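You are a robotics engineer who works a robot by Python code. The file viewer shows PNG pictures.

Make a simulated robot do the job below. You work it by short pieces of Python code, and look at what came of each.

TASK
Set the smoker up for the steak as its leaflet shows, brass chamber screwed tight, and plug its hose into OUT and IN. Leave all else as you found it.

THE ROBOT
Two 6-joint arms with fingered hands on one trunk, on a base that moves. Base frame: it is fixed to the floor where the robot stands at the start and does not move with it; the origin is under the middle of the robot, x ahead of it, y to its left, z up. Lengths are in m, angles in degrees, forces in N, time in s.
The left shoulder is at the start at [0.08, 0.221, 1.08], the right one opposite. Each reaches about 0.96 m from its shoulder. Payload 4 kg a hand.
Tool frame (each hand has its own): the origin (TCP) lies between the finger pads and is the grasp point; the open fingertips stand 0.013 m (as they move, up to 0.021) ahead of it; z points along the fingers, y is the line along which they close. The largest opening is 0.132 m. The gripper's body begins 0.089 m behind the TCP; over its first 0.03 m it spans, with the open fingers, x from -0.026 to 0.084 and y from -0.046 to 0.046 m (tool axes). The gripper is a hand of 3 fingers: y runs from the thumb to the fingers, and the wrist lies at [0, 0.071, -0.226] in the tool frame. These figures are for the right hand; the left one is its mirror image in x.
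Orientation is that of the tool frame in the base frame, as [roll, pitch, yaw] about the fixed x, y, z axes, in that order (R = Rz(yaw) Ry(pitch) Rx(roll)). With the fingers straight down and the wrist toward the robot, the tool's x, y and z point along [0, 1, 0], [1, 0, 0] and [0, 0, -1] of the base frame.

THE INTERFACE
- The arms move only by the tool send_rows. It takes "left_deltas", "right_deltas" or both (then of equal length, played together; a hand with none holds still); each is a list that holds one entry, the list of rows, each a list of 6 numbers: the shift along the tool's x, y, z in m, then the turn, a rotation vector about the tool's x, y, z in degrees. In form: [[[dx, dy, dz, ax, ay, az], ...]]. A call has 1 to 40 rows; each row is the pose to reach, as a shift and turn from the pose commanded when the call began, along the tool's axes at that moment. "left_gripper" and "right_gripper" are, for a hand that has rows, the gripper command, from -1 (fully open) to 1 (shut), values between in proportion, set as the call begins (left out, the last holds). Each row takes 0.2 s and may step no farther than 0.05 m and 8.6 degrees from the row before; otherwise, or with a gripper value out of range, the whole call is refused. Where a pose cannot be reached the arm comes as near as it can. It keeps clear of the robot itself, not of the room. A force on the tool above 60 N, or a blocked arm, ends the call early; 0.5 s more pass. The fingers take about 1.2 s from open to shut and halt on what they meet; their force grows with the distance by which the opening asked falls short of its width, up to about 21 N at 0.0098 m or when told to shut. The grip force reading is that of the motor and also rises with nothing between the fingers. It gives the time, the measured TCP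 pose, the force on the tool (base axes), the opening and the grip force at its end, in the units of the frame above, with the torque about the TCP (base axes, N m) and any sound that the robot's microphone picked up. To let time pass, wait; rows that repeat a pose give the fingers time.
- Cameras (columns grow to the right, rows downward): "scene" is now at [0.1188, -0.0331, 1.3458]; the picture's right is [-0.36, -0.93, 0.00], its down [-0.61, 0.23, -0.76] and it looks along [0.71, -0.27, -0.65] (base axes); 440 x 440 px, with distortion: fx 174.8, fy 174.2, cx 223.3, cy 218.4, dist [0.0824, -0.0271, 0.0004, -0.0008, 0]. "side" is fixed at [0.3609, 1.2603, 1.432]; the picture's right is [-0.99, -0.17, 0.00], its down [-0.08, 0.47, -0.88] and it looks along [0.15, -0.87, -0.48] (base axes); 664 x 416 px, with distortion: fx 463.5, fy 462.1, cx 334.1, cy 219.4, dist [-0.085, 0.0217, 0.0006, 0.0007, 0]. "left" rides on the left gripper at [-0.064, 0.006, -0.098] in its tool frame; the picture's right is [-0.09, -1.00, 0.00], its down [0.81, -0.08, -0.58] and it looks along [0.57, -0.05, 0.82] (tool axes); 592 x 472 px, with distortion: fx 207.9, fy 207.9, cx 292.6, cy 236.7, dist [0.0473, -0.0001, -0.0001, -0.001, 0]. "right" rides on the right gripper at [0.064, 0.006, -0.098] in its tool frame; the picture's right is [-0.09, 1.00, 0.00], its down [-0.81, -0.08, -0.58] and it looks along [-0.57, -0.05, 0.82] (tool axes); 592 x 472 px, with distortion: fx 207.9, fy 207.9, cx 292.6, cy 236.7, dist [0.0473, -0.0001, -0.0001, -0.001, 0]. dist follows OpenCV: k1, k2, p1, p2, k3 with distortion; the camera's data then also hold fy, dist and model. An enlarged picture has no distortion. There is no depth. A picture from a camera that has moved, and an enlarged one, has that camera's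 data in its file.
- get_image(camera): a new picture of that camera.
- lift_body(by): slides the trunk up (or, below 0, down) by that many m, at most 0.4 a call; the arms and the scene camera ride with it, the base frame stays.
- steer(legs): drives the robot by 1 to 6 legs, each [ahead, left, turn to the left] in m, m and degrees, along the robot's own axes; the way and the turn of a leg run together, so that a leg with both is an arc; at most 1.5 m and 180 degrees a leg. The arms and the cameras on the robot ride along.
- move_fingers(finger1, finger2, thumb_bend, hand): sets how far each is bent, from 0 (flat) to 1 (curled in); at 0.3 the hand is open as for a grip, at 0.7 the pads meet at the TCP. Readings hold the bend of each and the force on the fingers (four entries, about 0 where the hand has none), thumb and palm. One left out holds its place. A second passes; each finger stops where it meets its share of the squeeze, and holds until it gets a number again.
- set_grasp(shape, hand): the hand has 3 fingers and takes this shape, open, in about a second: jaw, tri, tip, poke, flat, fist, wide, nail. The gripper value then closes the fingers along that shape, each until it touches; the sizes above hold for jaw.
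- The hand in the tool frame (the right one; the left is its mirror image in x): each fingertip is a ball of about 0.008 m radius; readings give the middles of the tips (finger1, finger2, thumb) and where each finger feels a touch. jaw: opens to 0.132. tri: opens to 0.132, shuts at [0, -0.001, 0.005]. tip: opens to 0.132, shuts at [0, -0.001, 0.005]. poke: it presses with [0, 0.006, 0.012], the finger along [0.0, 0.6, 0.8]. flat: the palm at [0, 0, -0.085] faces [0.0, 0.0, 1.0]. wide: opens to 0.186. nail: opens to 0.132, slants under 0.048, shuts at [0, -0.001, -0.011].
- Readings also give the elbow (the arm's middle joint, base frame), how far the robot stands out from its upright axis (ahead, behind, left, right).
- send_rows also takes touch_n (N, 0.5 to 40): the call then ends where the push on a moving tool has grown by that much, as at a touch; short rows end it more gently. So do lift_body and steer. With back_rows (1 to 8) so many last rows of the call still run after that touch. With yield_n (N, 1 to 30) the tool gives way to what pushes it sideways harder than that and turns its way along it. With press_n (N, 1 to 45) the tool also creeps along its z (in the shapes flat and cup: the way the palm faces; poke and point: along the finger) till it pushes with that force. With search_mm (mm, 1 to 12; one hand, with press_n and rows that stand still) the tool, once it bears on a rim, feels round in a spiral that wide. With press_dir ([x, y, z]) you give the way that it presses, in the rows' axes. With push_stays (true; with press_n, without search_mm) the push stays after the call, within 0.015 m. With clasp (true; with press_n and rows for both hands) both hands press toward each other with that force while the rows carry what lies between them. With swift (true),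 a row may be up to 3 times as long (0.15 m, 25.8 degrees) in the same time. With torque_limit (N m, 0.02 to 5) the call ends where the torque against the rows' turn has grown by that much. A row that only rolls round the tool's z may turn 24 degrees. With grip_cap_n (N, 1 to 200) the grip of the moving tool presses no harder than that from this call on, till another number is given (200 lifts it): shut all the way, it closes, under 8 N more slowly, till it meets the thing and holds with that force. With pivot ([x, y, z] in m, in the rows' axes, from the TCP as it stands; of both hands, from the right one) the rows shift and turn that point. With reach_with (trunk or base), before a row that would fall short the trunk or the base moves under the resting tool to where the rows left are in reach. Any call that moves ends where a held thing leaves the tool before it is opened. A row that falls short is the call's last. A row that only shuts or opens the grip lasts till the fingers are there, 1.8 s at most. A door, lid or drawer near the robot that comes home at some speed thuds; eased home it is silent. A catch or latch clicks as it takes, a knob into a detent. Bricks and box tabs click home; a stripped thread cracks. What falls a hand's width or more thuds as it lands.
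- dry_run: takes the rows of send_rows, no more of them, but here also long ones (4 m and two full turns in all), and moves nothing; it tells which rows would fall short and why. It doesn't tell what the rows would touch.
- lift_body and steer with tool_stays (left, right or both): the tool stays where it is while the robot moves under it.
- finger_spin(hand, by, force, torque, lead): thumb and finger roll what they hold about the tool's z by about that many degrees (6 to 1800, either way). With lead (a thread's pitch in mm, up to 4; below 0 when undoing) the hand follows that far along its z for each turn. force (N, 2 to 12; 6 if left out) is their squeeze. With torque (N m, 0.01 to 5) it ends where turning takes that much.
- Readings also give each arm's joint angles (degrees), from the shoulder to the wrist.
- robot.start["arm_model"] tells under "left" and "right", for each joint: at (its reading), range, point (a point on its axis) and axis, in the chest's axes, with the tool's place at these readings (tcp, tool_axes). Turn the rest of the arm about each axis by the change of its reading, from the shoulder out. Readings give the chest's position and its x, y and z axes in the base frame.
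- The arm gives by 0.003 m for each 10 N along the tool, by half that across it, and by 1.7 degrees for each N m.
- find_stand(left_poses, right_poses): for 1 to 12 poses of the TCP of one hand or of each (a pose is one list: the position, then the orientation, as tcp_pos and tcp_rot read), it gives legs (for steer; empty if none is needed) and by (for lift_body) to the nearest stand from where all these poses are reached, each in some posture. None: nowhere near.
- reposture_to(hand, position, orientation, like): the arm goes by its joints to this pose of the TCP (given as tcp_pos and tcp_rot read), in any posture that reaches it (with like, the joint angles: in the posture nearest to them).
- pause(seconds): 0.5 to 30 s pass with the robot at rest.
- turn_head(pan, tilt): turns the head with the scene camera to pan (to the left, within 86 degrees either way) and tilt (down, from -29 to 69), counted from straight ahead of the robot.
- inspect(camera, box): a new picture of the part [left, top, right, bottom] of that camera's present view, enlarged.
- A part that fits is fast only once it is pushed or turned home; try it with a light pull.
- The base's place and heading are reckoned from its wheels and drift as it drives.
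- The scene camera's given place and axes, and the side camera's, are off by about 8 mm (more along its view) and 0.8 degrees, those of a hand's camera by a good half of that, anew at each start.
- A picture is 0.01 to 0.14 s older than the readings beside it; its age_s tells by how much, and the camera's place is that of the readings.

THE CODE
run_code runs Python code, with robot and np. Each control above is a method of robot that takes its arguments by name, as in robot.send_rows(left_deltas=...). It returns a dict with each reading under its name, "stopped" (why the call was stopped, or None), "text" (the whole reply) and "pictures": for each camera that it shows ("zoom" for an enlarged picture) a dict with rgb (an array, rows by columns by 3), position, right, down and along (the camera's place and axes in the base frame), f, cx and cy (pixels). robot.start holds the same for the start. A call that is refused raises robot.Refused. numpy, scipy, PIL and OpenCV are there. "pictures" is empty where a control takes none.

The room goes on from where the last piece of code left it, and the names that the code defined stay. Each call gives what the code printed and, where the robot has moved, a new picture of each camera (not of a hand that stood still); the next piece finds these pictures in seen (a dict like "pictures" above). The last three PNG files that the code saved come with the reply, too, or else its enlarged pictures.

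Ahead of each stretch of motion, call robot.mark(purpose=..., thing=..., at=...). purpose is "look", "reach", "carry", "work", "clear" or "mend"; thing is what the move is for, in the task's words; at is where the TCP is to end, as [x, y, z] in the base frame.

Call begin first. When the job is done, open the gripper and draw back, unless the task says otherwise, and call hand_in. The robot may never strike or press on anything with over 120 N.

Request:
begin()

```text
The code runs in /workdir/runs/start0.
t: 0.0
left_tcp_pos: [0.2804, 0.4275, 0.5353]
left_tcp_rot: [159.2, -20.2, 93.9]
left_wrist_force: [-1.0, -0.1, 0.1]
left_ft_torque: [0.0, -0.01, -0.01]
left_opening: 0.132
left_finger_force: 0.0
left_shape: jaw
left_bend: [0.3, 0.3, 0.3]
left_finger forces: [0.0, 0.1, 0.1, 0.0, 0.0, 0.0]
left_fingertips: [[-0.012, 0.0738, 0.0054], [0.0118, 0.0736, 0.0049], [0.0008, -0.0747, 0.003]]
left_joint angles: [33.2, -23.2, 0.0, 125.7, -27.9, -108.3, -33.5]
left_elbow: [-0.0157, 0.1603, 0.7197]
right_tcp_pos: [0.2619, -0.2175, 1.1352]
right_tcp_rot: [-179.9, -0.1, 90.0]
right_wrist_force: [-0.1, -0.2, 0.2]
right_ft_torque: [-0.01, -0.01, -0.01]
right_opening: 0.1318
right_finger_force: 0.1
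right_shape: jaw
right_bend: [0.3, 0.3, 0.3]
right_finger forces: [0.0, 0.1, 0.1, 0.0, 0.1, 0.0]
right_fingertips: [[0.0116, 0.0734, 0.0048], [-0.0121, 0.0742, 0.005], [0.0001, -0.0755, 0.0032]]
right_joint angles: [-0.7, 78.3, 0.0, 129.4, -0.5, 112.4, 0.3]
right_elbow: [0.4549, -0.2177, 1.0397]
trunk travel left (down, up): [-0.333, 0.507]
robot x, y, heading: [0.0077, -0.0002, 0.1]
stands out: [0.526, 0.29, 0.447, 0.293]
chest position: [0.001, -0.0005, 1.0788]
chest axes: [[1.0, 0.0, -0.0018], [0.0, 1.0, -0.0001], [0.0018, 0.0001, 1.0]]
head pan, tilt: [-21.0, 40.6]
at 0 s; pictures: scene, right, left, side
```

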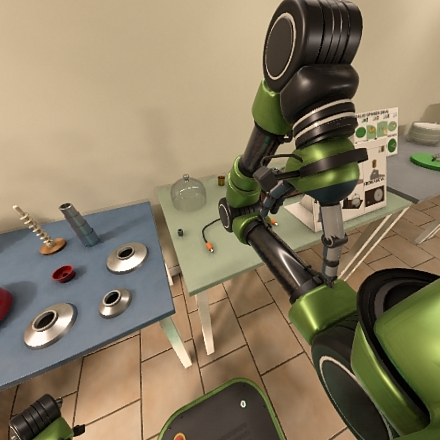

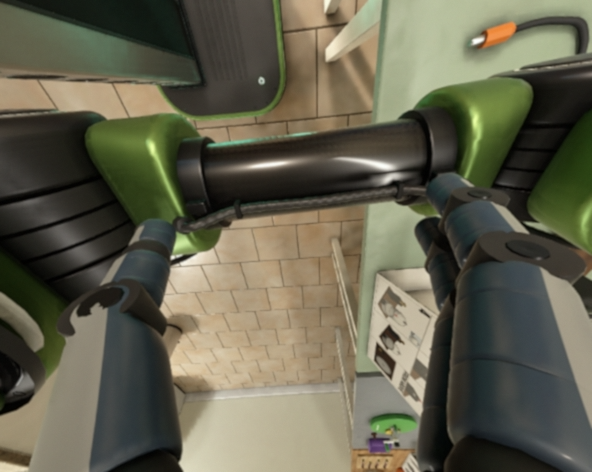

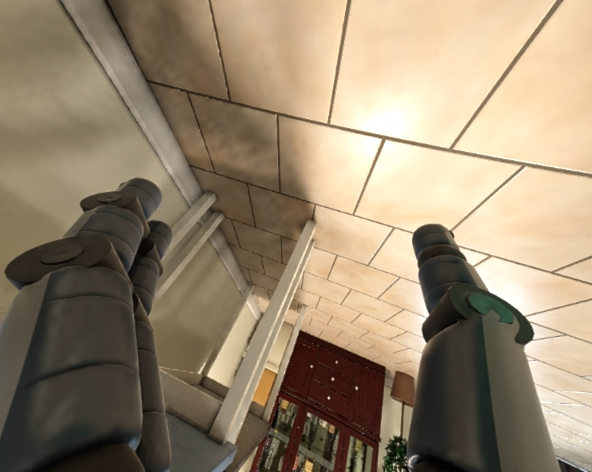

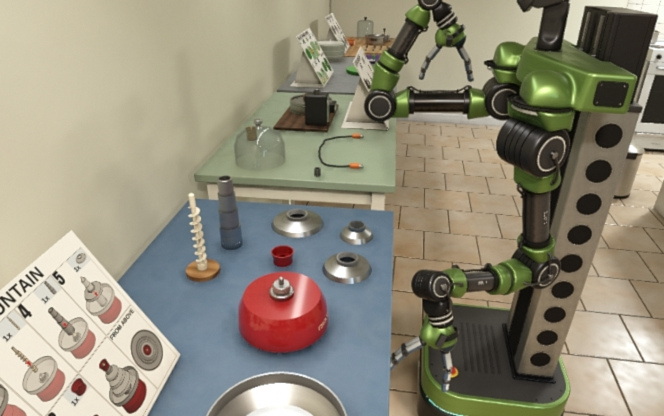

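```python
import json
print(robot.start.keys())
print({k:v for k,v in robot.start.items() if k not in ('pictures','text')})
from PIL import Image
def save(r,name):
    p=r['pictures']; k=list(p.keys())[0]
    Image.fromarray(np.asarray(p[k]['rgb']).astype('uint8')).save(name); return p[k]
z=save(robot.inspect(camera='side',box=[200,40,420,200]),'a.png')
z2=save(robot.inspect(camera='scene',box=[310,95,420,240]),'b.png')
z3=save(robot.inspect(camera='scene',box=[150,160,300,290]),'c.png')
print({k:v for k,v in z.items() if k!='rgb'}, z['rgb'].shape)
```

```text
dict_keys(['stopped', 'text', 't', 'left_tcp_pos', 'left_tcp_rot', 'left_wrist_force', 'left_ft_torque', 'left_opening', 'left_finger_force', 'left_shape', 'left_bend', 'left_finger forces', 'left_fingertips', 'left_joint angles', 'left_elbow', 'right_tcp_pos', 'right_tcp_rot', 'right_wrist_force', 'right_ft_torque', 'right_opening', 'right_finger_force', 'right_shape', 'right_bend', 'right_finger forces', 'right_fingertips', 'right_joint angles', 'right_elbow', 'trunk travel left (down, up)', 'robot x, y, heading', 'stands out', 'chest position', 'chest axes', 'head pan, tilt', 'pictures', 'arm_model'])
{'stopped': None, 't': 0.0, 'left_tcp_pos': [0.2804, 0.4275, 0.5353], 'left_tcp_rot': [159.2, -20.2, 93.9], 'left_wrist_force': [-1.0, -0.1, 0.1], 'left_ft_torque': [0.0, -0.01, -0.01], 'left_opening': 0.132, 'left_finger_force': 0.0, 'left_shape': 'jaw', 'left_bend': [0.3, 0.3, 0.3], 'left_finger forces': [0.0, 0.1, 0.1, 0.0, 0.0, 0.0], 'left_fingertips': [[-0.012, 0.0738, 0.0054], [0.0118, 0.0736, 0.0049], [0.0008, -0.0747, 0.003]], 'left_joint angles': [33.2, -23.2, 0.0, 125.7, -27.9, -108.3, -33.5], 'left_elbow': [-0.0157, 0.1603, 0.7197], 'right_tcp_pos': [0.2619, -0.2175, 1.1352], 'right_tcp_rot': [-179.9, -0.1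, 90.0], 'right_wrist_force': [-0.1, -0.2, 0.2], 'right_ft_torque': [-0.01, -0.01, -0.01], 'right_opening': 0.1318, 'right_finger_force': 0.1, 'right_shape': 'jaw', 'right_bend': [0.3, 0.3, 0.3], 'right_finger forces': [0.0, 0.1, 0.1, 0.0, 0.1, 0.0], 'right_fingertips': [[0.0116, 0.0734, 0.0048], [-0.0121, 0.0742, 0.005], [0.0001, -0.0755, 0.0032]], 'right_joint angles': [-0.7, 78.3, 0.0, 129.4, -0.5, 112.4, 0.3], 'right_elbow': [0.4549, -0.2177, 1.0397], 'trunk travel left (down, up)': [-0.333, 0.507], 'robot x, y, heading': [0.0077, -0.0002, 0.1], 'stands out': [0.526, 0.29, 0.447, 0.293], 'chest position': [0.001, -0.0005, 1.0788], 'chest axes': [[1.0, 0.0, -0.0018], [0.0, 1.0, -0.0001], [0.0018, 0.0001, 1.0]], 'head pan, tilt': [-21.0, 40.6], 'arm_model': {'left': {'at': [33.16, -23.21, 0.0, 125.67, -27.87, -108.31, -33.52], 'range': [[-107.0, 107.0], [-66.0, 124.0], [0.0, 0.0], [2.0, 147.0], [-164.0, 164.0], [-115.0, 115.0], [-172.0, 172.0]], 'point': [[0.0779, 0.2207, 0.1039], [0.0781, 0.2207, 0.0003], [0.0411, 0.1965, -0.1032], [-0.0158, 0.159, -0.3595], [0.0805, 0.222, -0.3727], [0.2706, 0.3462, -0.3222], [0.2463, 0.3674, -0.3844]], 'axis': [[-0.0018, -0.0001, 1.0], [0.5469, -0.8372, 0.0009], [0.0, 0.0, 0.0], [0.5469, -0.8372, 0.0009], [-0.8171, -0.534, -0.2172], [0.5687, -0.6849, -0.4555], [0.3464, -0.3029, 0.8878]], 'slides': [False, False, False, False, False, False, False], 'tcp': [0.28, 0.4281, -0.5438], 'tool_axes': [[-0.0621, 0.937, 0.3439], [0.9397, -0.0612, 0.3365], [0.3363, 0.344, -0.8767]]}, 'right': {'at': [-0.68, 78.29, 0.0, 129.35, -0.47, 112.41, 0.34], 'range': [[-107.0, 107.0], [-66.0, 124.0], [0.0, 0.0], [2.0, 147.0], [-164.0, 164.0], [-115.0, 115.0], [-172.0, 172.0]], 'point': [[0.0779, -0.2209, 0.1039], [0.0781, -0.2209, 0.0003], [0.1883, -0.2196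, -0.0224], [0.453, -0.2165, -0.0381], [0.4357, -0.2167, 0.0765], [0.3274, -0.218, 0.2823], [0.2826, -0.218, 0.2286]], 'axis': [[0.0018, 0.0001, -1.0], [0.0118, -0.9999, -0.0001], [0.0, 0.0, 0.0], [0.0118, -0.9999, -0.0001], [-0.4654, -0.0055, 0.8851], [0.0046, -1.0, -0.0039], [-0.6408, 0.0, -0.7677]], 'slides': [False, False, False, False, False, False, False], 'tcp': [0.2573, -0.218, 0.0565], 'tool_axes': [[0.0, 1.0, 0.0001], [1.0, 0.0, 0.0026], [0.0026, 0.0001, -1.0]]}}}
{'position': array([0.3609, 1.2603, 1.432 ]), 'right': array([-0.9856, -0.1691,  0.    ]), 'down': array([-0.0807,  0.4707, -0.8786]), 'along': array([ 0.1485, -0.8659, -0.4776]), 'f': 1170.8, 'cx': 394.8, 'cy': 464.1, 'age_s': 0.022} (415, 664, 3)
at 0 s; pictures: a.png, b.png, c.png
```

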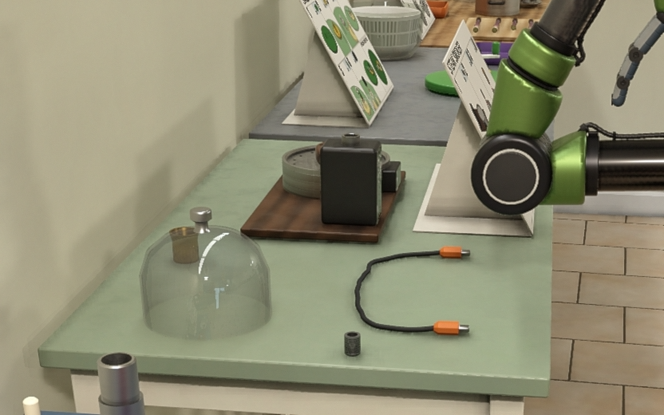

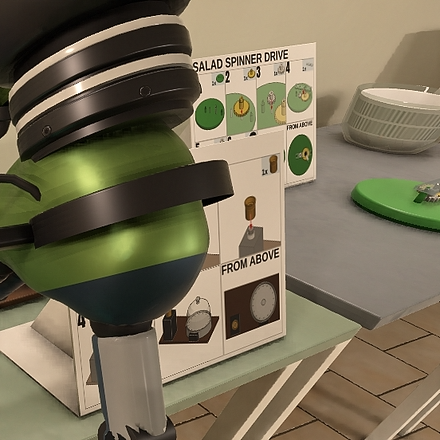

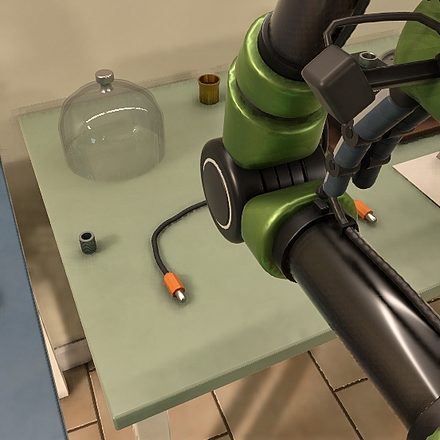

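```python
import cv2
from scipy.spatial.transform import Rotation as Rot
def ray(p,u,v):
    if 'dist' in p and p['dist'] is not None:
        K=np.array([[p['f'],0,p['cx']],[0,p.get('fy',p['f']),p['cy']],[0,0,1.]])
        xy=cv2.undistortPointsIter(np.array([[[u,v]]],float),K,np.array(p['dist'],float),None,None,(3,100,1e-10))[0,0]
    else:
        xy=np.array([(u-p['cx'])/p['f'],(v-p['cy'])/p.get('fy',p['f'])])
    d=xy[0]*np.array(p['right'])+xy[1]*np.array(p['down'])+np.array(p['along'])
    return np.array(p['position'],float),d/np.linalg.norm(d)
def atz(p,u,v,z):
    o,d=ray(p,u,v); return o+d*(z-o[2])/d[2]
def tri(*obs):
    A=np.zeros((3,3));b=np.zeros(3);rs=[]
    for p,u,v in obs:
        o,d=ray(p,u,v);M=np.eye(3)-np.outer(d,d);A+=M;b+=M@o;rs.append((o,M))
    x=np.linalg.solve(A,b)
    return x.round(4),[round(float(np.linalg.norm(M@(x-o))),4) for o,M in rs]
def proj(p,X):
    X=np.array(X,float)-np.array(p['position']); c=np.array([X@np.array(p['right']),X@np.array(p['down']),X@np.array(p['along'])])
    K=np.array([[p['f'],0,p['cx']],[0,p.get('fy',p['f']),p['cy']],[0,0,1.]])
    dist=np.array(p['dist'],float) if p.get('dist') is not None else np.zeros(5)
    return cv2.projectPoints(c[None],np.zeros(3),np.zeros(3),K,dist)[0][0,0]
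print({k:v for k,v in robot.start['pictures']['scene'].items() if k!='rgb'})
print('plug',tri((z,450,327),(z3,174,286)))
print('plug2',tri((z,450,253),(z3,364,211)))
print('small top',tri((z,352,335),(z3,87,236)))
print('knob',tri((z,201,211),(z3,104,73)))
print('brass top',tri((z,183,231),(z3,209,78)))
print('table corner',tri((z,549,375),(z3,114,420)))
print('table corner far',tri((z,38,348),(z3,19,117)))
r1=save(robot.inspect(camera='right',box=[350,255,460,420]),'a.png')
s1=save(robot.inspect(camera='side',box=[265,75,365,140]),'b.png')
```

```text
{'position': array([ 0.1188, -0.0331,  1.3458]), 'right': array([-3.592e-01, -9.333e-01,  7.000e-04]), 'down': array([-0.6082,  0.2335, -0.7587]), 'along': array([ 0.7079, -0.2729, -0.6515]), 'f': 174.8, 'cx': 223.3, 'cy': 218.4, 'fy': 174.2, 'dist': array([ 0.0824, -0.0271,  0.0004, -0.0008,  0.    ]), 'model': 'radial', 'age_s': 0.016}
plug (array([ 0.5233, -0.1356,  0.8639]), [0.0071, 0.0071])
plug2 (array([ 0.5605, -0.4285,  0.8628]), [0.0089, 0.0089])
small top (array([ 0.6344, -0.0531,  0.877 ]), [0.0082, 0.0082])
knob (array([ 0.846 , -0.1361,  0.995 ]), [0.0102, 0.0102])
brass top (array([ 0.9474, -0.3403,  0.9006]), [0.0106, 0.0106])
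table corner (array([ 0.3899, -0.031 ,  0.8544]), [0.0066, 0.0066])
table corner far (array([1.0223, 0.0043, 0.8514]), [0.012, 0.012])
at 0 s; pictures: a.png, b.png
```

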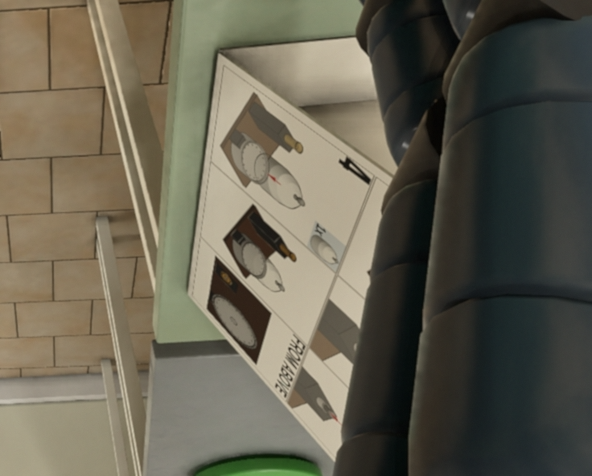

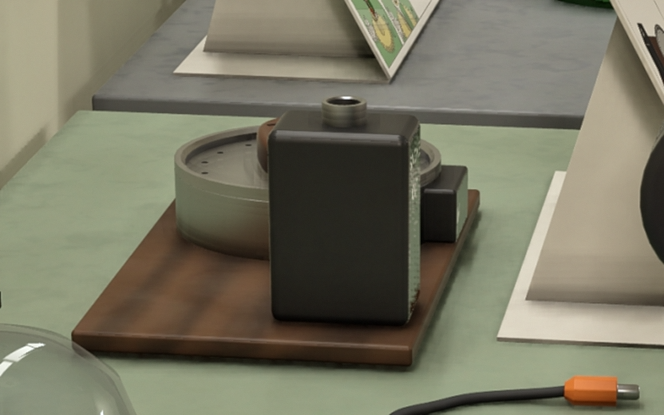

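```python
AM=robot.start['arm_model']
def fk(hand,q,full=False):
    m=AM[hand]; R=np.eye(3); t=np.zeros(3); pts=[]
    for i in range(7):
        a=np.array(m['axis'][i]); p=np.array(m['point'][i])
        pts.append(R@p+t)
        if np.linalg.norm(a)<.5: continue
        Ri=Rot.from_rotvec(a/np.linalg.norm(a)*np.radians(q[i]-m['at'][i])).as_matrix()
        t=t+R@(p-Ri@p); R=R@Ri
    T=np.array(m['tool_axes']).T
    u,_,vt=np.linalg.svd(T); T=u@vt
    if full: return R@np.array(m['tcp'])+t, R@T, np.array(pts)
    return R@np.array(m['tcp'])+t, R@T
def rpy2R(r): return Rot.from_euler('xyz',r,degrees=True).as_matrix()
def R2rpy(R): return Rot.from_matrix(R).as_euler('xyz',degrees=True)
print(rpy2R(robot.start['left_tcp_rot']).round(3)); print(fk('left',AM['left']['at'])[1].round(3))
from scipy.optimize import least_squares
IDX=[0,1,3,4,5,6]
def ik(hand,p,R,q0):
    m=AM[hand]; rg=np.array(m['range'])[IDX]
    def f(x):
        q=np.zeros(7);q[IDX]=x; pp,RR=fk(hand,q)
        return np.r_[(pp-p)*5,Rot.from_matrix(RR@R.T).as_rotvec()]
    x0=np.clip(np.array(q0,float)[IDX],rg[:,0]+.01,rg[:,1]-.01)
    s=least_squares(f,x0,bounds=(rg[:,0],rg[:,1]),x_scale=50,max_nfev=60)
    q=np.zeros(7);q[IDX]=s.x
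    return q,np.linalg.norm(s.fun)
def allik(hand,p,R,n=25):
    rg=np.array(AM[hand]['range']); rs=np.random.RandomState(0); out=[]
    for i in range(n):
        q,e=ik(hand,p,R,rs.uniform(rg[:,0],rg[:,1]))
        if e<2e-3 and not any(np.abs(q-o).max()<3 for o in out): out.append(q)
    return [o.round(0) for o in out]
for h in ('left','right'):
    p,R,pts=fk(h,np.zeros(7),True); print(h,p.round(3),R.round(2),pts.round(3))
S0=robot.start['pictures']['scene']; D0=robot.start['pictures']['side']; R0=robot.start['pictures']['right']
print('blue corner',tri((S0,174,310),(D0,393,211)), tri((S0,149,202),(D0,187,199)))
print('leaflet base near-front',tri((z,533,235),(r1,218,50)))
print('leaflet bottom L',tri((z2,80,415),(r1,218,50)),'R',tri((z2,285,337),(r1,189,295)))
print('neck',tri((s1,344,101),(z3,368,55)))
for n,u,v in [('board FL',411,366),('board BL',73,345),('board FR',479,203),('stand BL',498,341),('stand BR',555,172)]: print(n,atz(s1,u,v,0.85).round(3))
```

```text
[[-0.064  0.941  0.332]
 [ 0.936 -0.059  0.346]
 [ 0.345  0.333 -0.877]]
[[-0.062  0.94   0.336]
 [ 0.937 -0.061  0.344]
 [ 0.344  0.336 -0.877]]
left [ 0.171  0.221 -0.935] [[ 0.    0.76  0.64]
 [ 1.   -0.    0.  ]
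 [ 0.    0.64 -0.76]] [[ 0.078  0.221  0.104]
 [ 0.078  0.221  0.   ]
 [ 0.078  0.221 -0.112]
 [ 0.117  0.221 -0.375]
 [ 0.079  0.221 -0.484]
 [ 0.079  0.221 -0.717]
 [ 0.079  0.221 -0.787]]
right [ 0.17  -0.221 -0.935] [[ 0.    0.76  0.64]
 [ 1.   -0.    0.  ]
 [ 0.    0.64 -0.76]] [[ 0.078 -0.221  0.104]
 [ 0.078 -0.221  0.   ]
 [ 0.078 -0.221 -0.112]
 [ 0.117 -0.221 -0.375]
 [ 0.079 -0.221 -0.484]
 [ 0.079 -0.221 -0.717]
 [ 0.079 -0.221 -0.787]]
blue corner (array([0.3895, 0.0211, 0.7905]), [0.0061, 0.0061]) (array([1.0283, 0.0596, 0.786 ]), [0.0155, 0.0155])
leaflet base near-front (array([ 0.443 , -0.5349,  0.867 ]), [0.007, 0.007])
leaflet bottom L (array([ 0.4246, -0.5062,  0.8905]), [0.0001, 0.0001]) R (array([ 0.4414, -0.8743,  0.8948]), [0.0009, 0.0009])
neck (array([ 0.7302, -0.5165,  1.0098]), [0.0095, 0.0095])
board FL [ 0.694 -0.521  0.85 ]
board BL [ 0.922 -0.527  0.85 ]
board FR [ 0.715 -0.926  0.85 ]
stand BL [ 0.646 -0.583  0.85 ]
stand BR [ 0.671 -1.029  0.85 ]
at 0 s; pictures: none, as the robot has not moved
```

```python
a=save(robot.inspect(camera='scene',box=[140,200,440,440]),'a.png')
b=save(robot.inspect(camera='right',box=[130,0,400,240]),'b.png')
c=save(robot.inspect(camera='side',box=[360,240,600,416]),'c.png')
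print('leg foot',atz(S0,210,353,0),atz(S0,188,366,0))
print('R cam',{k:v for k,v in R0.items() if k!='rgb'})
print(atz(R0,330,57,0),atz(R0,335,240,0),atz(R0,338,330,0))
print('table edge',atz(R0,380,20,.855),atz(R0,362,300,.855),atz(R0,356,372,.855))
```

```text
leg foot [ 0.43044904 -0.06762357  0.        ] [0.42076745 0.06911411 0.        ]
R cam {'position': array([ 0.2667, -0.1532,  1.2329]), 'right': array([ 9.958e-01, -9.170e-02, -5.000e-04]), 'down': array([-0.0748, -0.8145,  0.5753]), 'along': array([-0.0531, -0.5728, -0.818 ]), 'f': 207.9, 'cx': 292.6, 'cy': 236.7, 'fy': 207.9, 'dist': array([ 0.0473, -0.0001, -0.0001, -0.001 ,  0.    ]), 'model': 'radial', 'age_s': 0.03}
[ 0.44071011 -0.06602302  0.        ] [ 0.49305634 -1.07429607  0.        ] [ 0.54938753 -2.24379     0.        ]
table edge [ 0.38095236 -0.09967468  0.855     ] [ 0.41565397 -0.65100751  0.855     ] [ 0.43117577 -1.08838363  0.855     ]
at 0 s; pictures: a.png, b.png, c.png
```

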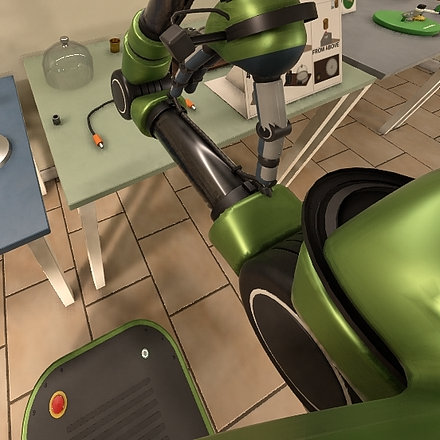

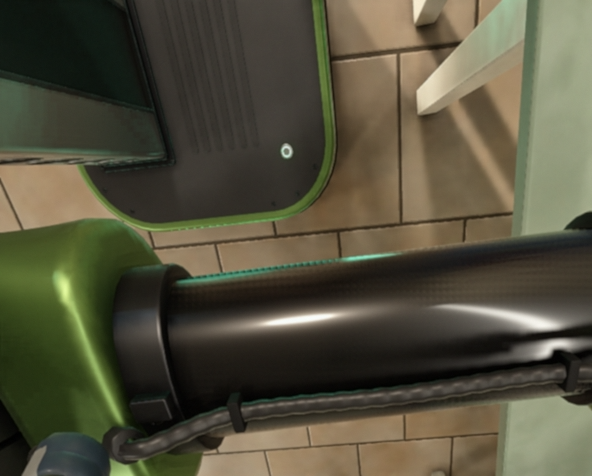

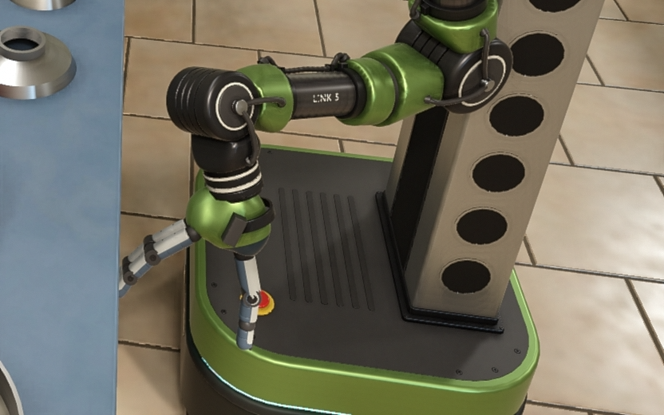

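```python
def Rdown(yaw_y,tilt=0.):
    # tool y heading (deg, base), z down; tilt: lean about tool y so that fingers point toward +tool x
    a=np.radians(yaw_y); y=np.array([np.cos(a),np.sin(a),0]); z=np.array([0,0,-1.]); x=np.cross(y,z)
    R=np.c_[x,y,z]
    return R@Rot.from_rotvec([0,np.radians(tilt),0]).as_matrix()
ch=np.array([0.001,0,1.079])
for yy in (-90,-60,60,90): print(yy,allik('left',np.array([0.25,0.42,0.54])-ch,Rdown(yy),12))
ch2=np.array([0.13,-0.55,1.48])
for n,p in [('small',[0.634,-0.053,0.87]),('neck',[0.73,-0.52,1.02]),('brass',[0.947,-0.34,0.89]),('dome',[0.846,-0.136,0.99]),('plate',[0.8,-0.72,1.06]),('plugA',[0.523,-0.136,0.865]),('plugB',[0.56,-0.43,0.865]),('out',[0.66,-0.54,0.92]),('in',[0.66,-0.75,0.9])]:
    print(n)
    for yy in (-135,-90,-45,0,45,90,135):
        print('   ',yy,[list(q[IDX].astype(int)) for q in allik('left',np.array(p)-ch2,Rdown(yy),6)])
```

```text
-90 [array([ 37., -26.,   0., 129., 148.,  78.,  53.]), array([  37.,  -26.,    0.,  129.,  -32.,  -78., -127.])]
-60 [array([ 34., -20.,   0., 125., 139.,  99.,  77.]), array([  34.,  -20.,    0.,  125.,  -41.,  -99., -103.])]
60 []
90 []
small
    -135 [[np.int64(31), np.int64(9), np.int64(84), np.int64(-11), np.int64(-54), np.int64(-163)]]
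    -90 [[np.int64(26), np.int64(14), np.int64(77), np.int64(143), np.int64(75), np.int64(69)], [np.int64(26), np.int64(14), np.int64(77), np.int64(-37), np.int64(-75), np.int64(-111)]]
    -45 [[np.int64(25), np.int64(24), np.int64(63), np.int64(142), np.int64(100), np.int64(107)], [np.int64(25), np.int64(24), np.int64(63), np.int64(-38), np.int64(-100), np.int64(-73)]]
    0 []
    45 []
    90 [[np.int64(39), np.int64(29), np.int64(55), np.int64(-148), np.int64(109), np.int64(-125)], [np.int64(39), np.int64(29), np.int64(55), np.int64(32), np.int64(-109), np.int64(55)]]
    135 [[np.int64(41), np.int64(19), np.int64(71), np.int64(-140), np.int64(87), np.int64(-87)], [np.int64(41), np.int64(19), np.int64(71), np.int64(40), np.int64(-87), np.int64(93)]]
neck
    -135 [[np.int64(-27), np.int64(26), np.int64(85), np.int64(142), np.int64(95), np.int64(63)], [np.int64(-27), np.int64(26), np.int64(85), np.int64(-38), np.int64(-95), np.int64(-117)]]
    -90 []
    -45 []
    0 []
    45 []
    90 [[np.int64(-13), np.int64(26), np.int64(84), np.int64(-141), np.int64(98), np.int64(-67)], [np.int64(-13), np.int64(26), np.int64(84), np.int64(39), np.int64(-98), np.int64(113)]]
    135 [[np.int64(-17), np.int64(20), np.int64(94), np.int64(-162), np.int64(78), np.int64(-26)], [np.int64(-17), np.int64(20), np.int64(94), np.int64(18), np.int64(-78), np.int64(154)]]
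brass
    -135 []
    -90 []
    -45 []
    0 []
    45 []
    90 []
    135 []
dome
    -135 [[np.int64(14), np.int64(38), np.int64(59), np.int64(158), np.int64(64), np.int64(35)], [np.int64(14), np.int64(38), np.int64(59), np.int64(-22), np.int64(-64), np.int64(-145)]]
    -90 [[np.int64(11), np.int64(49), np.int64(39), np.int64(140), np.int64(82), np.int64(83)], [np.int64(11), np.int64(49), np.int64(39), np.int64(-40), np.int64(-82), np.int64(-97)]]
    -45 []
    0 []
    45 []
    90 []
    135 [[np.int64(22), np.int64(45), np.int64(46), np.int64(-143), np.int64(77), np.int64(-71)], [np.int64(22), np.int64(45), np.int64(46), np.int64(38), np.int64(-77), np.int64(109)]]
plate
    -135 []
    -90 []
    -45 []
    0 []
    45 []
    90 [[np.int64(-28), np.int64(55), np.int64(40), np.int64(-144), np.int64(76), np.int64(-65)], [np.int64(-28), np.int64(55), np.int64(40), np.int64(36), np.int64(-76), np.int64(115)]]
    135 [[np.int64(-32), np.int64(46), np.int64(56), np.int64(9), np.int64(-63), np.int64(166)]]
plugA
    -135 [[np.int64(28), np.int64(-12), np.int64(106), np.int64(-13), np.int64(-56), np.int64(-160)]]
    -90 [[np.int64(21), np.int64(-7), np.int64(101), np.int64(142), np.int64(80), np.int64(71)], [np.int64(21), np.int64(-7), np.int64(101), np.int64(-38), np.int64(-80), np.int64(-109)]]
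    -45 [[np.int64(21), np.int64(1), np.int64(92), np.int64(142), np.int64(108), np.int64(106)], [np.int64(21), np.int64(1), np.int64(92), np.int64(-38), np.int64(-108), np.int64(-74)]]
    0 []
    45 []
    90 []
    135 [[np.int64(43), np.int64(-3), np.int64(98), np.int64(-140), np.int64(92), np.int64(-86)], [np.int64(43), np.int64(-3), np.int64(98), np.int64(40), np.int64(-92), np.int64(94)]]
plugB
    -135 [[np.int64(-27), np.int64(-7), np.int64(101), np.int64(142), np.int64(82), np.int64(73)], [np.int64(-27), np.int64(-7), np.int64(101), np.int64(-38), np.int64(-82), np.int64(-107)]]
    -90 [[np.int64(-26), np.int64(1), np.int64(92), np.int64(142), np.int64(109), np.int64(108)], [np.int64(-26), np.int64(1), np.int64(92), np.int64(-38), np.int64(-109), np.int64(-72)]]
    -45 []
    0 []
    45 []
    90 [[np.int64(-5), np.int64(-4), np.int64(99), np.int64(-140), np.int64(90), np.int64(-84)], [np.int64(-5), np.int64(-4), np.int64(99), np.int64(40), np.int64(-90), np.int64(96)]]
    135 [[np.int64(-10), np.int64(-12), np.int64(105), np.int64(-155), np.int64(62), np.int64(-41)], [np.int64(-10), np.int64(-12), np.int64(105), np.int64(25), np.int64(-62), np.int64(139)]]
out
    -135 [[np.int64(-33), np.int64(15), np.int64(84), np.int64(141), np.int64(89), np.int64(75)], [np.int64(-33), np.int64(15), np.int64(84), np.int64(-39), np.int64(-89), np.int64(-105)]]
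    -90 [[np.int64(-32), np.int64(24), np.int64(71), np.int64(143), np.int64(114), np.int64(112)], [np.int64(-32), np.int64(24), np.int64(71), np.int64(-37), np.int64(-114), np.int64(-68)]]
    -45 []
    0 []
    45 [[np.int64(-18), np.int64(23), np.int64(72), np.int64(-142), np.int64(111), np.int64(-108)], [np.int64(-18), np.int64(23), np.int64(72), np.int64(38), np.int64(-111), np.int64(72)]]
    90 [[np.int64(-17), np.int64(14), np.int64(85), np.int64(-142), np.int64(86), np.int64(-71)], [np.int64(-17), np.int64(14), np.int64(85), np.int64(38), np.int64(-87), np.int64(109)]]
    135 [[np.int64(-22), np.int64(8), np.int64(94), np.int64(-164), np.int64(65), np.int64(-25)], [np.int64(-22), np.int64(8), np.int64(93), np.int64(16), np.int64(-65), np.int64(155)]]
in
    -135 [[np.int64(-50), np.int64(46), np.int64(29), np.int64(-40), np.int64(-82), np.int64(-77)], [np.int64(-50), np.int64(46), np.int64(29), np.int64(140), np.int64(82), np.int64(103)]]
    -90 []
    -45 []
    0 []
    45 [[np.int64(-36), np.int64(49), np.int64(23), np.int64(-140), np.int64(82), np.int64(-108)], [np.int64(-36), np.int64(49), np.int64(23), np.int64(40), np.int64(-82), np.int64(72)]]
    90 [[np.int64(-38), np.int64(32), np.int64(54), np.int64(-146), np.int64(64), np.int64(-61)], [np.int64(-38), np.int64(32), np.int64(54), np.int64(34), np.int64(-64), np.int64(119)]]
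    135 []
at 0 s; pictures: none, as the robot has not moved
```

```python
from scipy.spatial.transform import Slerp
ST=dict(robot.start)
def upd(r):
    for k,v in r.items():
        if k not in ('pictures',): ST[k]=v
    return r
def pose(h): return np.array(ST[h+'_tcp_pos'],float), rpy2R(ST[h+'_tcp_rot'])
def show(h='left'):
    print('t',ST['t'],'stop',ST['stopped'],'|',h,'p',ST[h+'_tcp_pos'],'r',ST[h+'_tcp_rot'],'F',ST[h+'_wrist_force'],'T',ST[h+'_ft_torque'],'open',ST[h+'_opening'],'grip',ST[h+'_finger_force'],'q',ST[h+'_joint angles'])
def torows(p0,R0_,poses):
    return [list(map(float,np.r_[R0_.T@(p-p0),Rot.from_matrix(R0_.T@R).as_rotvec(degrees=True)])) for p,R in poses]
def path(p0,R0_,wps,step=0.04,ang=7.5,blend=0.0,ease=True):
    # wps: list of (p,R); corners rounded by smoothing; rows spaced evenly with soft start and end
    P=[np.array(p0,float)]+[np.array(w[0],float) for w in wps]; Rs=[R0_]+[w[1] for w in wps]
    c=[0]
    for i in range(1,len(P)):
        c.append(c[-1]+max(np.linalg.norm(P[i]-P[i-1])/step,np.degrees(Rot.from_matrix(Rs[i-1].T@Rs[i]).magnitude())/ang,1e-4))
    c=np.array(c); sl=Slerp(c,Rot.from_matrix(np.array(Rs))); P=np.array(P)
    def at(s): return np.array([np.interp(s,c,P[:,k]) for k in range(3)])
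    L=c[-1]
    if ease and L>2.5:
        n=int(np.ceil(L+1.0)); w=np.ones(n); w[0]=w[-1]=0.5; s=np.cumsum(w)/w.sum()*L
    else:
        n=max(1,int(np.ceil(L-1e-6))); s=np.arange(1,n+1)/n*L
    out=[]
    for x in s:
        x=min(x,L); b=min(blend,x,L-x)
        p=np.mean([at(y) for y in np.linspace(x-b,x+b,9)],axis=0) if b>0 else at(x)
        out.append((p,sl(x).as_matrix()))
    return out
def qtrack(h,poses,chest=None,q=None):
    chest=np.array(ST['chest position']) if chest is None else chest
    C=np.array(ST['chest axes']).T
    q=np.array(ST[h+'_joint angles']) if q is None else q; out=[]
    for p,R in poses:
        q,e=ik(h,C.T@(p-chest),C.T@R,q); out.append((q[IDX].round(0).astype(int).tolist(),round(e,3)))
    return out
def send(h,poses,grip=None,base=None,**kw):
    p0,R0_=pose(h) if base is None else base
    a={h+'_deltas':[torows(p0,R0_,poses)]}
    if grip is not None: a[h+'_gripper']=grip
    r=upd(robot.send_rows(**a,**kw)); show(h); return r
def dry(h,poses):
    p0,R0_=pose(h); r=robot.dry_run(**{h+'_deltas':[torows(p0,R0_,poses)]}); print(r['text']); return r
p0,Rc=pose('left')
ps=path(p0,Rc,[([0.245,0.415,0.545],Rdown(-90))])
for (p,R),q in zip(ps,qtrack('left',ps)): print(q,(p+R@[0,0.082,0.013]).round(3),(p+R@[0,0.071,-0.226]).round(3))
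dry('left',ps)
```

```text
([33, -23, 126, -29, -108, -37], np.float64(0.0)) [0.361 0.422 0.55 ] [0.271 0.345 0.758]
([34, -24, 126, -31, -106, -45], np.float64(0.0)) [0.357 0.411 0.547] [0.268 0.345 0.759]
([34, -24, 127, -33, -104, -53], np.float64(0.0)) [0.353 0.401 0.544] [0.265 0.346 0.76 ]
([34, -24, 127, -34, -102, -60], np.float64(0.0)) [0.347 0.391 0.542] [0.263 0.346 0.761]
([35, -25, 128, -35, -99, -67], np.float64(0.0)) [0.34  0.381 0.54 ] [0.26  0.346 0.762]
([35, -25, 128, -36, -97, -75], np.float64(0.0)) [0.331 0.372 0.537] [0.258 0.346 0.764]
([36, -25, 128, -36, -94, -82], np.float64(0.0)) [0.322 0.364 0.536] [0.256 0.346 0.765]
([36, -25, 129, -36, -92, -89], np.float64(0.0)) [0.312 0.356 0.534] [0.254 0.346 0.766]
([36, -26, 129, -36, -89, -96], np.float64(0.0)) [0.301 0.349 0.533] [0.252 0.346 0.767]
([36, -26, 129, -36, -87, -103], np.float64(0.0)) [0.289 0.344 0.532] [0.25  0.346 0.768]
([36, -26, 130, -35, -84, -110], np.float64(0.0)) [0.277 0.339 0.531] [0.249 0.345 0.769]
([37, -26, 130, -34, -82, -117], np.float64(0.0)) [0.264 0.336 0.531] [0.247 0.345 0.77 ]
([37, -26, 130, -32, -80, -124], np.float64(0.0)) [0.251 0.334 0.532] [0.246 0.344 0.771]
([37, -27, 130, -32, -79, -128], np.float64(0.0)) [0.245 0.333 0.532] [0.245 0.344 0.771]
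left hand would fall short: row 4, 5, 6, 7, 8, 9, 10, 11, 12, 13, 14 (row 4: the arm would meet the robot's body; short by 0.004 m and 7.0 degrees; the last pose is in reach with the trunk moved by -0.1 m; with reach_with the robot looks for a place from which the rows are in reach)
left fingertips at the last pose, as now bent (base frame): [[0.234, 0.342, 0.54], [0.258, 0.342, 0.54], [0.246, 0.491, 0.541]]
at 0 s; pictures: scene, side
```

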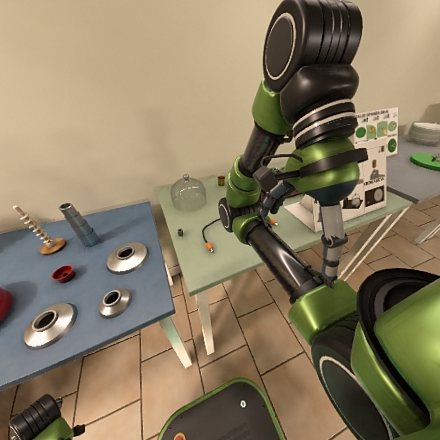

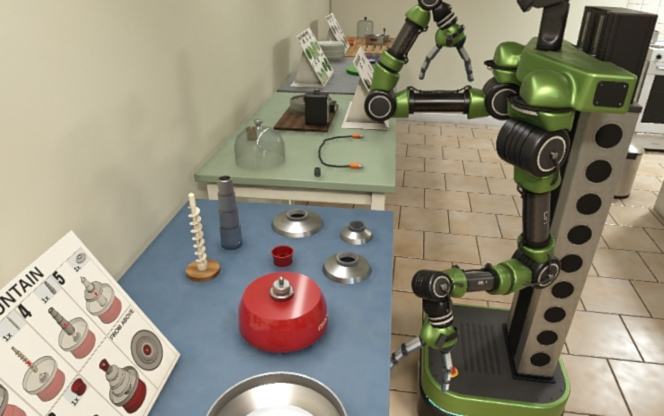

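```python
for tgt in ([0.265,0.405,0.60],[0.27,0.40,0.62]):
    ps=path(p0,Rc,[(tgt,Rdown(-90))])
    print(qtrack('left',ps)[::3],[float((p+R@[0,0.082,0.013])[0].round(3)) for p,R in ps])
    dry('left',ps)
```

```text
[([33, -23, 126, -29, -108, -37], np.float64(0.0)), ([33, -23, 129, -34, -105, -61], np.float64(0.0)), ([33, -23, 132, -37, -100, -83], np.float64(0.0)), ([33, -23, 134, -37, -95, -104], np.float64(0.0)), ([32, -23, 137, -34, -91, -126], np.float64(0.0))] [0.361, 0.36, 0.357, 0.352, 0.347, 0.34, 0.332, 0.324, 0.314, 0.304, 0.293, 0.282, 0.271, 0.265]
every row is in reach
left fingertips at the last pose, as now bent (base frame): [[0.254, 0.332, 0.595], [0.278, 0.332, 0.595], [0.266, 0.481, 0.596]]
[([33, -23, 126, -29, -108, -37], np.float64(0.0)), ([33, -23, 130, -35, -106, -61], np.float64(0.0)), ([32, -23, 133, -37, -102, -83], np.float64(0.0)), ([31, -22, 136, -37, -98, -105], np.float64(0.0)), ([30, -21, 139, -35, -95, -127], np.float64(0.0))] [0.362, 0.36, 0.357, 0.354, 0.348, 0.342, 0.335, 0.326, 0.317, 0.308, 0.297, 0.286, 0.276, 0.27]
every row is in reach
left fingertips at the last pose, as now bent (base frame): [[0.259, 0.327, 0.615], [0.283, 0.327, 0.615], [0.271, 0.476, 0.616]]
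at 0 s; pictures: scene, side
```

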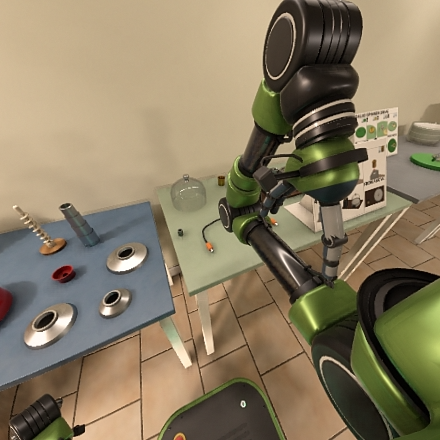

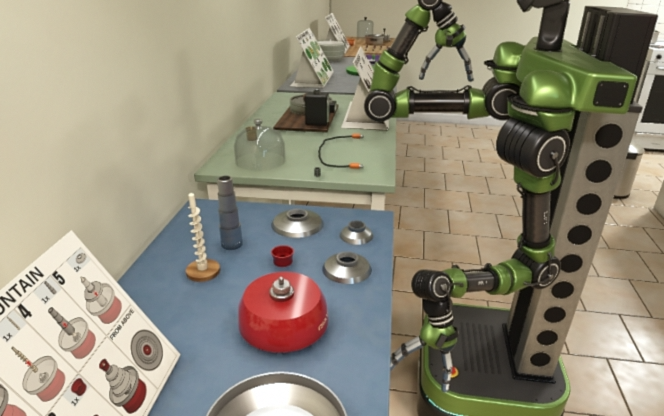

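```python
robot.mark(purpose='reach',thing='smoker parts on the green table',at=[0.265,-0.115,0.99])
ps=path(p0,Rc,[([0.265,0.405,0.60],Rdown(-90))])
r=send('left',ps)
if not r['stopped']:
    r=upd(robot.lift_body(by=0.39)); show()
if not r['stopped']:
    r=upd(robot.steer(legs=[[0.0,-0.52,0]])); print(r['text'])
```

```text
t 3.5 stop None | left p [0.2653, 0.4074, 0.6] r [-179.9, -0.2, -0.4] F [0.6, -0.2, 0.5] T [0.0, 0.0, -0.02] open 0.132 grip 0.0 q [31.8, -22.9, 0.0, 137.2, -33.0, -90.0, -129.4]
t 9.0 stop None | left p [0.2667, 0.4054, 0.9904] r [-180.0, 0.0, -0.2] F [-0.4, 1.1, 0.1] T [-0.03, 0.03, 0.0] open 0.132 grip 0.1 q [31.6, -22.8, 0.0, 137.1, -33.1, -90.2, -129.2]
t: 12.7
left_tcp_pos: [0.2662, -0.1058, 0.9918]
left_tcp_rot: [-179.9, 0.0, -0.6]
left_wrist_force: [0.1, -0.3, 1.0]
left_ft_torque: [0.0, -0.03, 0.02]
left_opening: 0.132
left_finger_force: 0.2
left_shape: jaw
left_bend: [0.3, 0.3, 0.3]
left_finger forces: [0.1, 0.0, 0.1, 0.0, 0.1, 0.0]
left_fingertips: [[-0.012, 0.0738, 0.0054], [0.0118, 0.0736, 0.0049], [0.0008, -0.0747, 0.003]]
left_joint angles: [31.7, -22.8, 0.0, 137.2, -33.1, -90.2, -129.3]
left_elbow: [-0.0176, -0.3466, 1.1095]
right_tcp_pos: [0.2569, -0.73, 1.5257]
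right_tcp_rot: [-179.9, 0.0, 89.7]
right_wrist_force: [0.1, 0.3, 0.1]
right_ft_torque: [0.0, -0.04, -0.03]
right_opening: 0.1318
right_finger_force: 0.0
right_shape: jaw
right_bend: [0.3, 0.3, 0.3]
right_finger forces: [0.0, 0.0, 0.0, 0.0, 0.0, 0.0]
right_fingertips: [[0.0116, 0.0734, 0.0048], [-0.0121, 0.0742, 0.005], [0.0001, -0.0755, 0.0032]]
right_joint angles: [-0.7, 78.3, 0.0, 129.4, -0.5, 112.3, 0.4]
right_elbow: [0.4483, -0.7294, 1.4299]
trunk travel left (down, up): [-0.723, 0.117]
robot x, y, heading: [0.0028, -0.5108, -0.4]
stands out: [0.526, 0.29, 0.492, 0.294]
chest position: [0.0, -0.5098, 1.4678]
chest axes: [[1.0, -0.0071, -0.0018], [0.0071, 1.0, 0.0007], [0.0018, -0.0007, 1.0]]
head pan, tilt: [-21.1, 40.6]
at 13 s; pictures: scene, right, left, side
```

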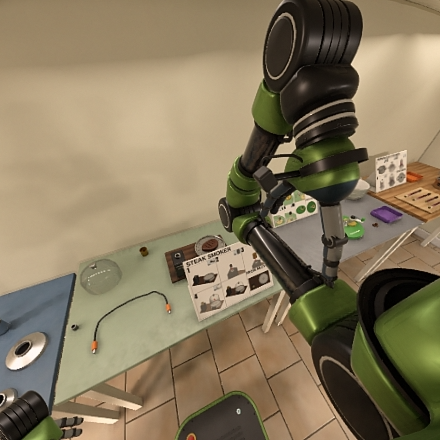

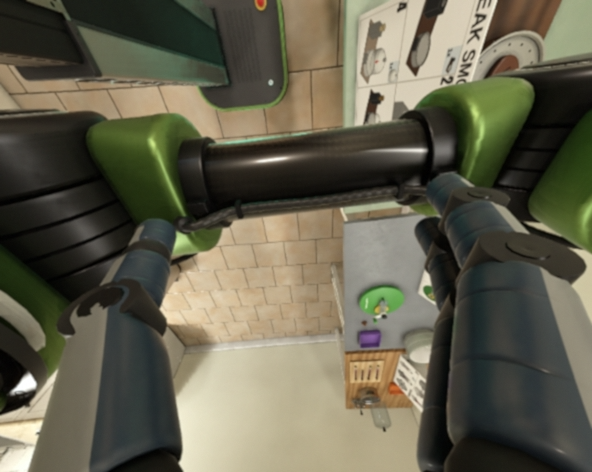

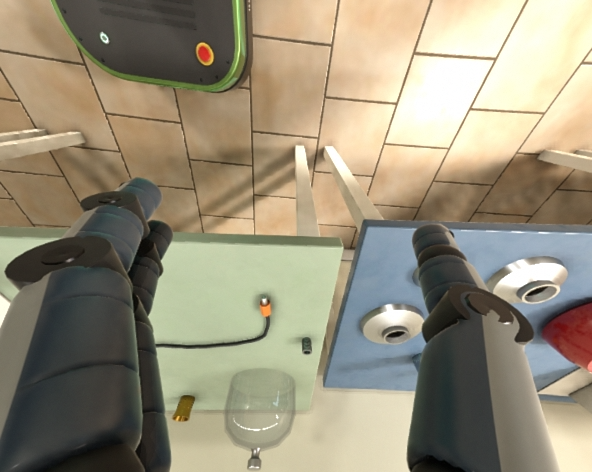

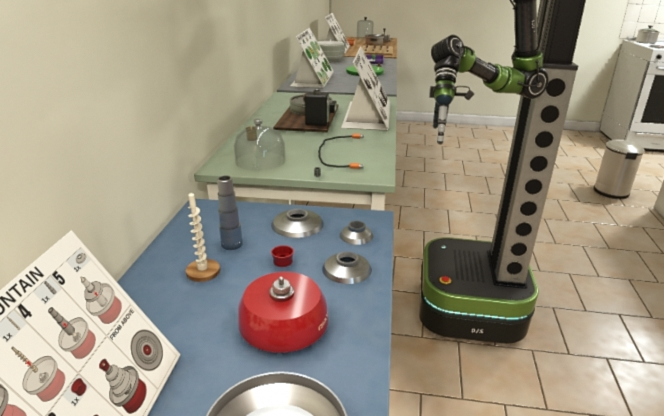

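```python
S1=seen['scene'];L1=seen['left'];R1=seen['right']
def zoom(cam,box,name=None,scale=1):
    r=robot.inspect(camera=cam,box=box); p=list(r['pictures'].values())[0]
    if name:
        im=Image.fromarray(np.asarray(p['rgb']).astype('uint8'))
        if scale!=1: im=im.resize((int(im.width*scale),int(im.height*scale)),Image.LANCZOS)
        im.save(name)
    return p
a=zoom('scene',[178,235,278,325],'a.png',2)
b=zoom('scene',[182,250,232,300],'b.png',2)
c=zoom('scene',[218,240,270,292],'c.png',2)
```

```text
at 13 s; pictures: a.png, b.png, c.png
```

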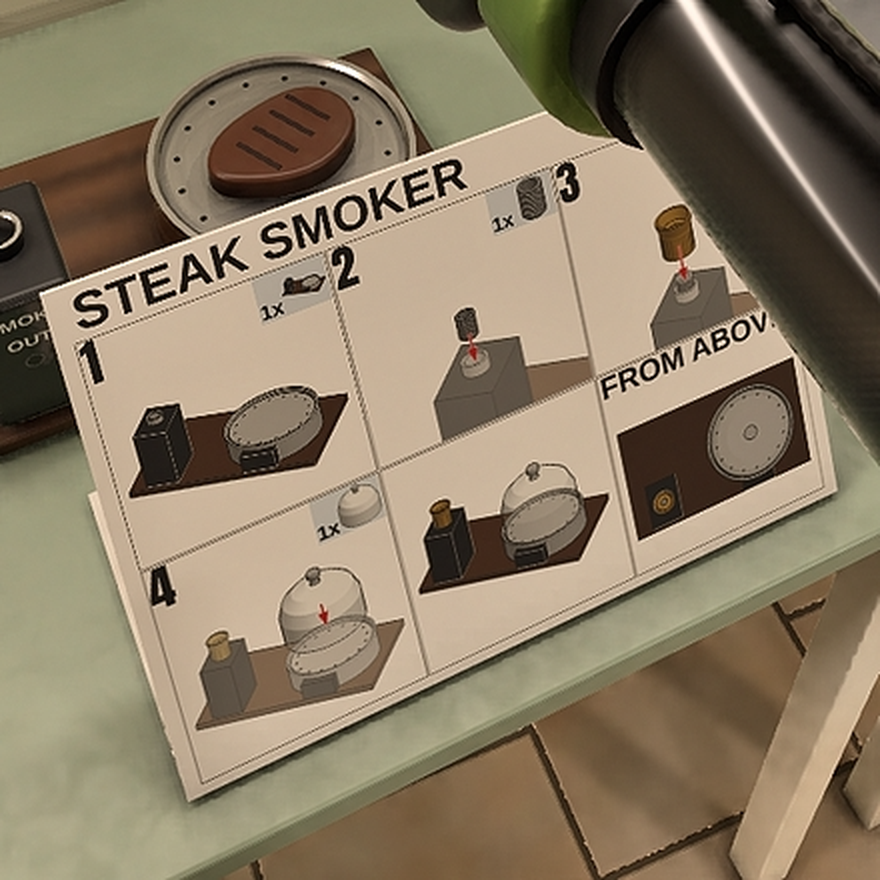

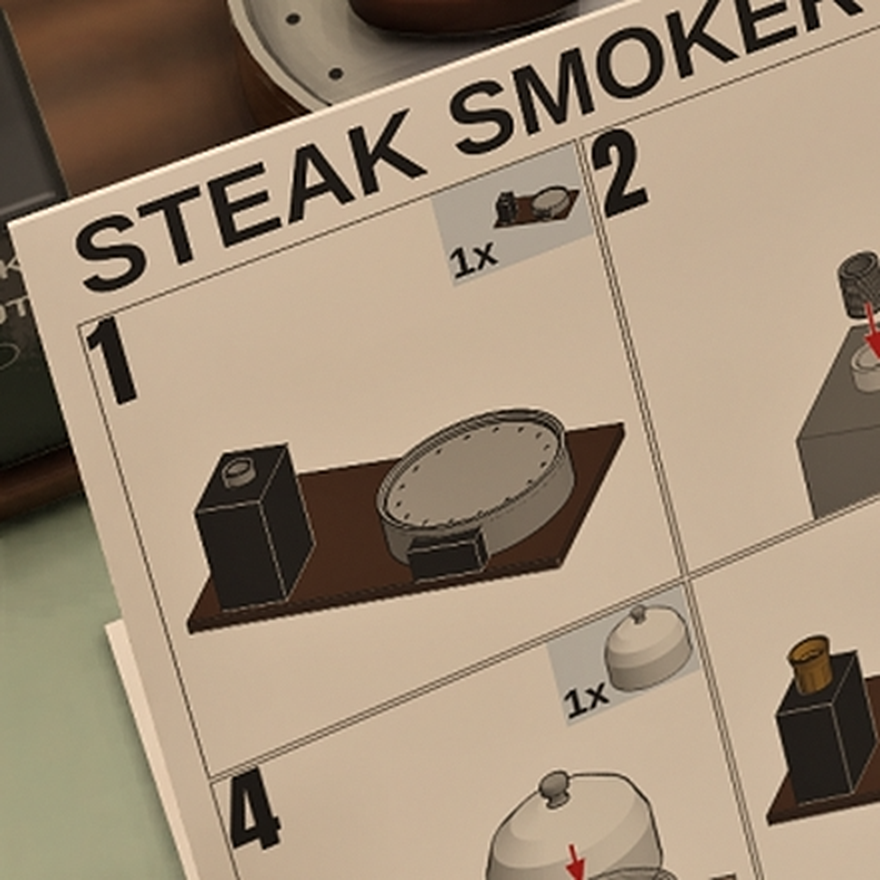

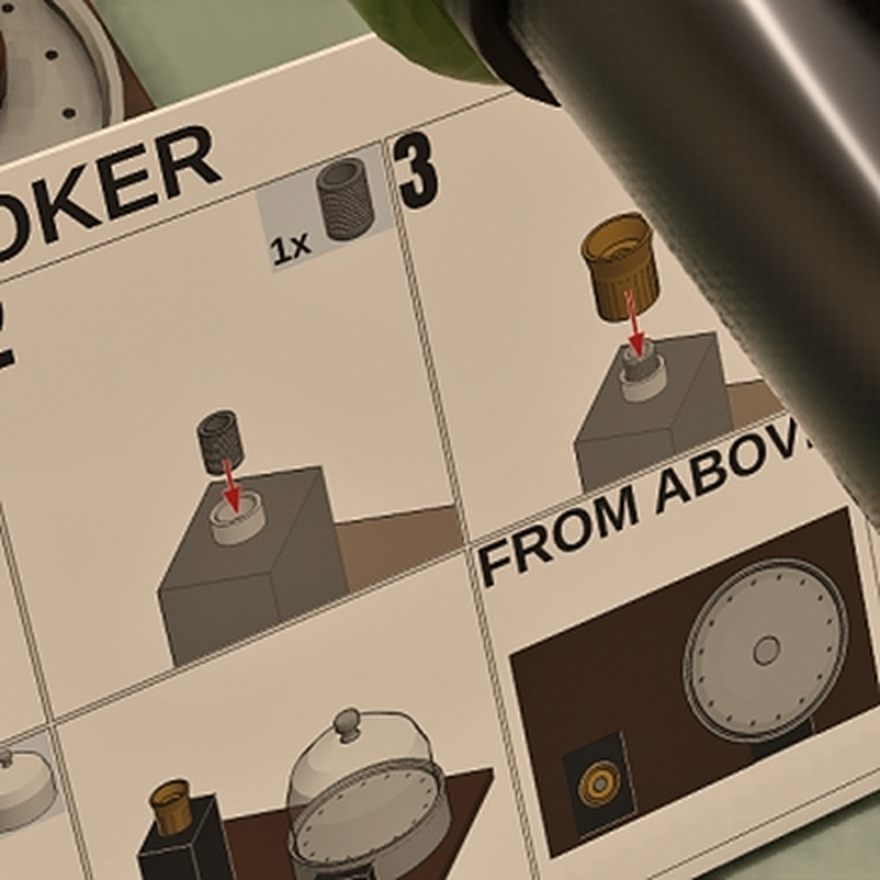

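```python
S1a=zoom('scene',[160,230,230,300],'a.png',2)
S1b=zoom('scene',[60,295,130,365],'b.png',2)
S1c=zoom('scene',[75,235,155,305],'c.png',2)
```

```text
at 13 s; pictures: a.png, b.png, c.png
```

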